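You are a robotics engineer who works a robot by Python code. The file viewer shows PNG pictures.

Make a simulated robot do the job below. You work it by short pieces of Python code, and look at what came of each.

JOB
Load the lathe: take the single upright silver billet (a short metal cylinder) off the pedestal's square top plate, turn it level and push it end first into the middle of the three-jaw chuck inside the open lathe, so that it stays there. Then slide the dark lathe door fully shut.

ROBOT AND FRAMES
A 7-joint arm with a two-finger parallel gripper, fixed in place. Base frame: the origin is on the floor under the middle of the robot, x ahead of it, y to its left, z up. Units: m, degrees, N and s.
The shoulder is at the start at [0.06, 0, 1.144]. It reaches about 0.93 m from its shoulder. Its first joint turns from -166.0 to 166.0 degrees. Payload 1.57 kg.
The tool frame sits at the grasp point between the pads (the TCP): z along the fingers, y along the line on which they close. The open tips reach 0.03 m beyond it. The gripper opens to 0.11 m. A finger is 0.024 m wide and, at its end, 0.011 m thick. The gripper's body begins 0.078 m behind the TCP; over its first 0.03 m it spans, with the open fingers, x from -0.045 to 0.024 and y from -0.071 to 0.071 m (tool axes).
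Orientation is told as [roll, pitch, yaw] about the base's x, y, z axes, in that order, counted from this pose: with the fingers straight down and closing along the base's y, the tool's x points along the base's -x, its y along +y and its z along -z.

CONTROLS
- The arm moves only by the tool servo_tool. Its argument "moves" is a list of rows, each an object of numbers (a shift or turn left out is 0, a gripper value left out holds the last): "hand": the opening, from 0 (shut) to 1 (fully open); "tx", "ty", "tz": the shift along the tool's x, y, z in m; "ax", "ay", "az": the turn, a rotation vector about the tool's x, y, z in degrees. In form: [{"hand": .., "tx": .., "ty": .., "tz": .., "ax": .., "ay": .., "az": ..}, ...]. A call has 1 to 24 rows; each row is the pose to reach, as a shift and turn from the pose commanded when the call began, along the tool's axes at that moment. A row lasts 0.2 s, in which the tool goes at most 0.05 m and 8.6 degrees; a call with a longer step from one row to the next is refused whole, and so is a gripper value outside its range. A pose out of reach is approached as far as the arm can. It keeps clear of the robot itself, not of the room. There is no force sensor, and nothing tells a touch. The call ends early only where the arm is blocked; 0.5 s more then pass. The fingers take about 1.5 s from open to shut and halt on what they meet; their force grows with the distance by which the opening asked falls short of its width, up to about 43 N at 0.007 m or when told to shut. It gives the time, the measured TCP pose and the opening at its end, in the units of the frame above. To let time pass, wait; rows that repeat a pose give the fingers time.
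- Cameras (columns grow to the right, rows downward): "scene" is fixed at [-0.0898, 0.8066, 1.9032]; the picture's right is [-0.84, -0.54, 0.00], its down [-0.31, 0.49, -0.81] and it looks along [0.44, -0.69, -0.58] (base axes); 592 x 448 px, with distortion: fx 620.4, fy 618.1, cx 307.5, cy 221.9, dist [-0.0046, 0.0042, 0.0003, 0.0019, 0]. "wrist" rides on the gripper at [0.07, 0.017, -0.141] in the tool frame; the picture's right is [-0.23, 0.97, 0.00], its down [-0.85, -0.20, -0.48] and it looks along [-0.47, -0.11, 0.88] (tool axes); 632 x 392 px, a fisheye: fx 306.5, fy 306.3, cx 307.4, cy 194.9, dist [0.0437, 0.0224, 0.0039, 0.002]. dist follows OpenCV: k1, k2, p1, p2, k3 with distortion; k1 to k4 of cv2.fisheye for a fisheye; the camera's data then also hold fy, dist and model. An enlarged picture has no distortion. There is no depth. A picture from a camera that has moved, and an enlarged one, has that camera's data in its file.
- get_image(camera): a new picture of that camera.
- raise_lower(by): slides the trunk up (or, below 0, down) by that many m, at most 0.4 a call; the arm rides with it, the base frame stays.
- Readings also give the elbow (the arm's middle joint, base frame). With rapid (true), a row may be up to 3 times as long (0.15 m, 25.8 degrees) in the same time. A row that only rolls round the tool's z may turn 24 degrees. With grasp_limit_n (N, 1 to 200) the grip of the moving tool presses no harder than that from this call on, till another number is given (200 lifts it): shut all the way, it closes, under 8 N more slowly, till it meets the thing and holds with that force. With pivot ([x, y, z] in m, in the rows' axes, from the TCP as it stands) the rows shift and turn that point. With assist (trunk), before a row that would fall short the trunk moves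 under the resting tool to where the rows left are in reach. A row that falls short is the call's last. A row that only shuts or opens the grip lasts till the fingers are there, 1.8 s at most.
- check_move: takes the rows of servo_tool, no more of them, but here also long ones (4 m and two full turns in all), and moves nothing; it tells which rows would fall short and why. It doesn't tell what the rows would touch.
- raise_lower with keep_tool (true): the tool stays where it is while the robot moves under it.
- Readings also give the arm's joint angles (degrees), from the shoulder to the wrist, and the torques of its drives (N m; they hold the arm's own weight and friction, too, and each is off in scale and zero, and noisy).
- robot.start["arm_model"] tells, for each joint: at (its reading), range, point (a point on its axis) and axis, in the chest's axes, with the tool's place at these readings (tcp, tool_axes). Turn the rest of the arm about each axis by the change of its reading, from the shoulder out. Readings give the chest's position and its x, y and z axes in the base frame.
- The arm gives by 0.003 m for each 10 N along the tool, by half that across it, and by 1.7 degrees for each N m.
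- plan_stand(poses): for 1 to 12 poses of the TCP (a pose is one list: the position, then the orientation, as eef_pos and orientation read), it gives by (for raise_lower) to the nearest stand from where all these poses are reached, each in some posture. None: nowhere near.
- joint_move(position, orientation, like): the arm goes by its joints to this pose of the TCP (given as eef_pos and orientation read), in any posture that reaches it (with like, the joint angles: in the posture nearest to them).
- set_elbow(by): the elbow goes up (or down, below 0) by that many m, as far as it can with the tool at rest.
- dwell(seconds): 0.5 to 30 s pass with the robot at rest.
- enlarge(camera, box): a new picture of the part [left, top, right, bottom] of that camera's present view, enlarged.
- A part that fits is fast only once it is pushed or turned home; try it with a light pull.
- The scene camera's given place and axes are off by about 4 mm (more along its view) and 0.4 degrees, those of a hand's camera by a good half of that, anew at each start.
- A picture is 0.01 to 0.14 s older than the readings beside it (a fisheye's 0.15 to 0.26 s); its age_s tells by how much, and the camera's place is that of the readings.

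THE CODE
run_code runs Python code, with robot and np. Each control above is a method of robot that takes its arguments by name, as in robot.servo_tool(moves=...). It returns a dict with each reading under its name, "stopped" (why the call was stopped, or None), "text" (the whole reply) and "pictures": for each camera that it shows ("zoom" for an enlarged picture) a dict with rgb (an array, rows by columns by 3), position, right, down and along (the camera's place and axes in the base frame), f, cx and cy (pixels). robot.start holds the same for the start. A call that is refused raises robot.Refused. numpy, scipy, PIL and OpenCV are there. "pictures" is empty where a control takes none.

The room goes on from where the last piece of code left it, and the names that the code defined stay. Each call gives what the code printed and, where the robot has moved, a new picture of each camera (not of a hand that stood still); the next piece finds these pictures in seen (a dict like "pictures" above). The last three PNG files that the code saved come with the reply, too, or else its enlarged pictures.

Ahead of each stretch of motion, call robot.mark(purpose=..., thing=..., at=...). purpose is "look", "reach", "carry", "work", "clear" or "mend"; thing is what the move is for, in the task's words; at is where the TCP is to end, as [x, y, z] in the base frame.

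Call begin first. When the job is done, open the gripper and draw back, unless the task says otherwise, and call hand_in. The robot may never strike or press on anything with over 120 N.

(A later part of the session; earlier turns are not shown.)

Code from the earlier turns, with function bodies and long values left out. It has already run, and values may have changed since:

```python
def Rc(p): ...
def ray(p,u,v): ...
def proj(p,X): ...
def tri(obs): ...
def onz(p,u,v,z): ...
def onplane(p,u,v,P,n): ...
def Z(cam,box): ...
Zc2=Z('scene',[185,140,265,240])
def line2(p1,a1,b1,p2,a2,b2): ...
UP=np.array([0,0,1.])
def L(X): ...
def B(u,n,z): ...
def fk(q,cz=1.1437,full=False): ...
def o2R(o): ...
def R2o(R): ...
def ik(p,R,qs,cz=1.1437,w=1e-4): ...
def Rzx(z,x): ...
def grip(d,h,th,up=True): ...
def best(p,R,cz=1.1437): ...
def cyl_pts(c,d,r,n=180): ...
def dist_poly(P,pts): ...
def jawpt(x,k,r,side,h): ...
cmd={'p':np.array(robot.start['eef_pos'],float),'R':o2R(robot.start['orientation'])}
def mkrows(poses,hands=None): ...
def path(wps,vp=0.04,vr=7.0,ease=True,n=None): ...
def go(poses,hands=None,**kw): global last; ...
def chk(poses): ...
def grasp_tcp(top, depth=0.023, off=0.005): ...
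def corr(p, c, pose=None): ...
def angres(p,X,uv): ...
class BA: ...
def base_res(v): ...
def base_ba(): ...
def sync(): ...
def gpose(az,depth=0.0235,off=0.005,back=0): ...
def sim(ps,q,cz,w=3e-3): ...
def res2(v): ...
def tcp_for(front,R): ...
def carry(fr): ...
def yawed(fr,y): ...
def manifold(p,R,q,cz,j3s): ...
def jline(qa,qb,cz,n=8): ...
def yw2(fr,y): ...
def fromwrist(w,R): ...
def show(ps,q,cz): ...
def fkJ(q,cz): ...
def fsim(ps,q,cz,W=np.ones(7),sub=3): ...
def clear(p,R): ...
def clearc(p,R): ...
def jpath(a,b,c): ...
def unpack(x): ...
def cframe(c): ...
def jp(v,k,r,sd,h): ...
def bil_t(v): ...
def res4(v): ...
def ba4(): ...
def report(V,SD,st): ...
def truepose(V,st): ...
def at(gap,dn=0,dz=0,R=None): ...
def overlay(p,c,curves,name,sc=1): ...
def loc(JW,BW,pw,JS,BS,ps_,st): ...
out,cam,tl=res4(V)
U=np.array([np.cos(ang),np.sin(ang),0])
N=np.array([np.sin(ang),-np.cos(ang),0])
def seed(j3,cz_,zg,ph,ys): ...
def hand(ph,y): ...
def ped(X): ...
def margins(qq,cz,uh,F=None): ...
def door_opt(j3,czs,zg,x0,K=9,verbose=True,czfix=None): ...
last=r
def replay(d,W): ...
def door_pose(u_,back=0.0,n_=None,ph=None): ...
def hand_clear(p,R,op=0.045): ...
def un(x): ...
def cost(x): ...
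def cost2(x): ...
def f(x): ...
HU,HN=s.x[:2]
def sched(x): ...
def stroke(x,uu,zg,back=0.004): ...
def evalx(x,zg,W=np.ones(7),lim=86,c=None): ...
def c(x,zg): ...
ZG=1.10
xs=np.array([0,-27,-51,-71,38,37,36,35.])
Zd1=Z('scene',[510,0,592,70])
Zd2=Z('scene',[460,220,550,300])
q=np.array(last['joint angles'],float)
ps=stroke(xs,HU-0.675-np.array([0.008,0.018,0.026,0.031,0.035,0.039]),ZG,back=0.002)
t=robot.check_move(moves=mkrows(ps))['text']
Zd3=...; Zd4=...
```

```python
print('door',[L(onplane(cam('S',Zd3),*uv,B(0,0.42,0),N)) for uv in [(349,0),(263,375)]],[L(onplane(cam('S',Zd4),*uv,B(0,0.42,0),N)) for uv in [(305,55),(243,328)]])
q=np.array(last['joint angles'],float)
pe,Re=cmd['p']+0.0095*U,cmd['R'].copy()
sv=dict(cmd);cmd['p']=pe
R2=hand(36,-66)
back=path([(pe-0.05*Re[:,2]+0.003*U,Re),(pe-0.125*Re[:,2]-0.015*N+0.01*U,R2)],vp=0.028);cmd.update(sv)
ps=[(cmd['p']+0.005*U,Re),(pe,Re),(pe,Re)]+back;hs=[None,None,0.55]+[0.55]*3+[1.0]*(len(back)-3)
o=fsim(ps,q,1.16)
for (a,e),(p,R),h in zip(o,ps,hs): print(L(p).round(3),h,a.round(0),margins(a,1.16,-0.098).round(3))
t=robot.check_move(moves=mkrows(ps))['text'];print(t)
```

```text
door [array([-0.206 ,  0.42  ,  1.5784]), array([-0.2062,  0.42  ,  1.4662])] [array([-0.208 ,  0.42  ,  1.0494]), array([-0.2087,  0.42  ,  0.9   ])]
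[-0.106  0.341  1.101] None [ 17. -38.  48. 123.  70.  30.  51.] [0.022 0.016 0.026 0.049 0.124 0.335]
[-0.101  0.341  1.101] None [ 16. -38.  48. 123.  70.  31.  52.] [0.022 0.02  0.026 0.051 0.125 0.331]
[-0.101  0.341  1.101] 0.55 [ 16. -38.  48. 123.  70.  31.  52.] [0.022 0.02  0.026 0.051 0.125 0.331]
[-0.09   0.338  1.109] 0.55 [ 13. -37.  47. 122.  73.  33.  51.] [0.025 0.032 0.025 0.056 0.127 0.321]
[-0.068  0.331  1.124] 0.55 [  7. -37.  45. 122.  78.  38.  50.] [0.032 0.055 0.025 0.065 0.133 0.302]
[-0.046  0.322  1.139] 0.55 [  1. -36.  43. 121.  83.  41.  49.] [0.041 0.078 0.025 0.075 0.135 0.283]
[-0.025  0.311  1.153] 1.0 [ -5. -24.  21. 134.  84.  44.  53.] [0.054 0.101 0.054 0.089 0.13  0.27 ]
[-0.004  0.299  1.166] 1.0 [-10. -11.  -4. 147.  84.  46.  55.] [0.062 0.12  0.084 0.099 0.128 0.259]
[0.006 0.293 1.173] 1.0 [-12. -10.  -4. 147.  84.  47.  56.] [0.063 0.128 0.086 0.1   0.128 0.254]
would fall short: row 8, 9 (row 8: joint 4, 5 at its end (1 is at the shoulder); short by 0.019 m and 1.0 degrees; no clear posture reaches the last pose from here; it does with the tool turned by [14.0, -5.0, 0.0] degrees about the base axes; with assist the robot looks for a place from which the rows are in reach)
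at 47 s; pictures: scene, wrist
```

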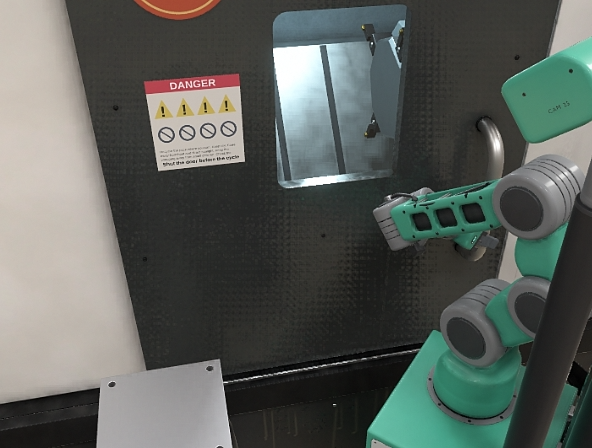

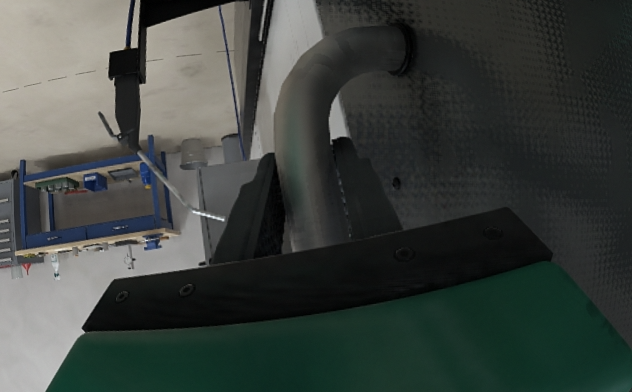

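```python
hh=Re[:,2].copy();hh[2]=0;hh/=np.linalg.norm(hh)
sv=dict(cmd);cmd['p']=pe
back=path([(pe-0.045*hh+0.005*UP,hand(35,-68)),(B(0.035,0.318,1.115),hand(36,-52))],vp=0.028,vr=6);cmd.update(sv)
ps=[(cmd['p']+0.005*U,Re),(pe,Re),(pe,Re)]+back;hs=[None,None,0.55]+[0.55]*2+[0.8]+[1.0]*(len(back)-3)
o=fsim(ps,q,1.16)
for (a,e),(p,R),h in zip(o,ps,hs): print(L(p).round(3),h,a.round(0),margins(a,1.16,-0.098).round(3),'bar in tool',(R.T@(B(-0.098,HN,p[2])-p)).round(3))
t=robot.check_move(moves=mkrows(ps))['text'];print(t)
ok=t.startswith('every') and min(a[1] for a,e in o)>-42.5
if ok:
    robot.mark(purpose='clear',thing='dark lathe door handle',at=ps[-1][0].tolist())
    r=go(ps,hs)
    Zd5=Z('scene',[510,0,592,70]);Zd6=Z('scene',[460,220,550,300])
```

```text
[-0.106  0.341  1.101] None [ 17. -38.  48. 123.  70.  30.  51.] [0.022 0.016 0.026 0.049 0.124 0.335] bar in tool [ 0.004  0.003 -0.006]
[-0.101  0.341  1.101] None [ 16. -38.  48. 123.  70.  31.  52.] [0.022 0.02  0.026 0.051 0.125 0.331] bar in tool [ 0.002  0.001 -0.002]
[-0.101  0.341  1.101] 0.55 [ 16. -38.  48. 123.  70.  31.  52.] [0.022 0.02  0.026 0.051 0.125 0.331] bar in tool [ 0.002  0.001 -0.002]
[-0.088  0.336  1.103] 0.55 [ 12. -38.  48. 124.  72.  33.  52.] [0.028 0.034 0.023 0.056 0.121 0.318] bar in tool [-0.006  0.002  0.009]
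[-0.062  0.327  1.106] 0.55 [  5. -39.  47. 125.  76.  37.  54.] [0.039 0.062 0.02  0.068 0.115 0.293] bar in tool [-0.022 -0.     0.032]
[-0.034  0.322  1.109] 0.8 [ -3. -40.  47. 126.  78.  40.  54.] [0.049 0.089 0.018 0.082 0.11  0.271] bar in tool [-0.038 -0.01   0.054]
[-0.007  0.319  1.111] 1.0 [-10. -41.  46. 127.  80.  41.  54.] [0.057 0.113 0.018 0.094 0.107 0.253] bar in tool [-0.052 -0.027  0.073]
[0.021 0.318 1.114] 1.0 [-17. -41.  45. 127.  81.  43.  54.] [0.064 0.133 0.02  0.101 0.107 0.239] bar in tool [-0.065 -0.05   0.089]
[0.035 0.318 1.115] 1.0 [-20. -41.  45. 127.  81.  43.  54.] [0.067 0.141 0.022 0.104 0.108 0.233] bar in tool [-0.07  -0.064  0.096]
every row is in reach
clock: 49.6
eef_pos: [0.2451, -0.2, 1.1157]
orientation: [-0.7, -54.4, -96.3]
opening: 0.11
joint angles: [-20.3, -41.1, 44.9, 128.3, 81.2, 43.1, 53.9]
joint torques: [1.05, -1.35, -5.94, -5.7, 1.32, -0.35, -0.06]
elbow: [0.0087, -0.0198, 1.4331]
joints allow a turn about the tool's z of: [60.0, -230.0]
trunk travel left (down, up): [-0.567, 0.023]
chest position: [-0.0005, 0.0001, 1.1611]
chest axes: [[1.0, 0.0, 0.0001], [0.0, 1.0, 0.0], [-0.0001, 0.0, 1.0]]
stopped None L [0.0313 0.3148 1.1157] errL [-0.0037 -0.0032  0.0007] rot errL [ 0.0735 -0.5677  0.0206]
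{'position': array([-0.0898,  0.8066,  1.9032]), 'right': array([-0.8424, -0.5388,  0.    ]), 'down': array([-0.3125,  0.4886, -0.8146]), 'along': array([ 0.4389, -0.6862, -0.58  ]), 'f': 3976.1, 'cx': -1262.2, 'cy': 1427.2, 'age_s': 0.04, 'rgb': (450, 592, 3)}
{'position': array([-0.0898,  0.8066,  1.9032]), 'right': array([-0.8424, -0.5388,  0.    ]), 'down': array([-0.3125,  0.4886, -0.8146]), 'along': array([ 0.4389, -0.6862, -0.58  ]), 'f': 3481.2, 'cx': -810.7, 'cy': 10.8, 'age_s': 0.04, 'rgb': (450, 592, 3)}
at 50 s; pictures: scene, wrist, 143_zoom.png, 144_zoom.png
```

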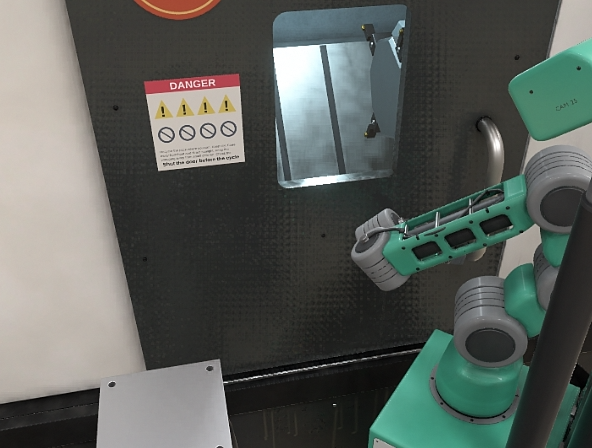

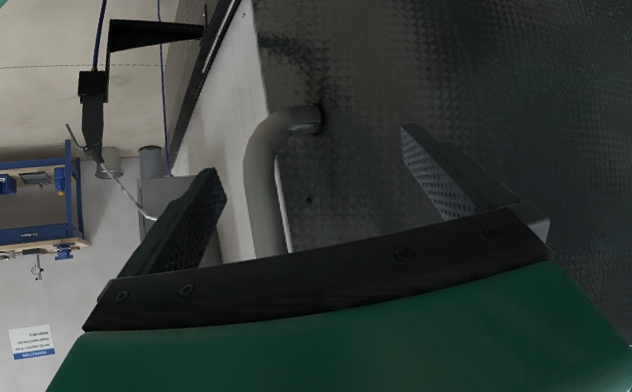

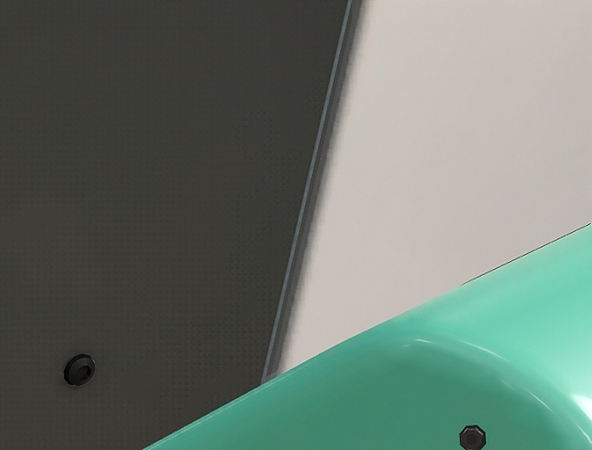

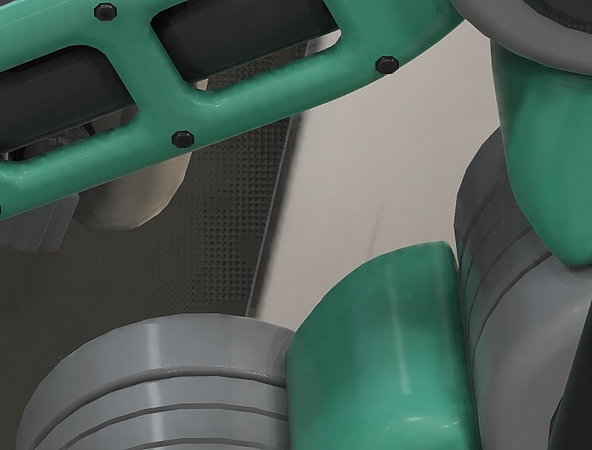

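Request:
hand_in()

```text
Handed in.
```

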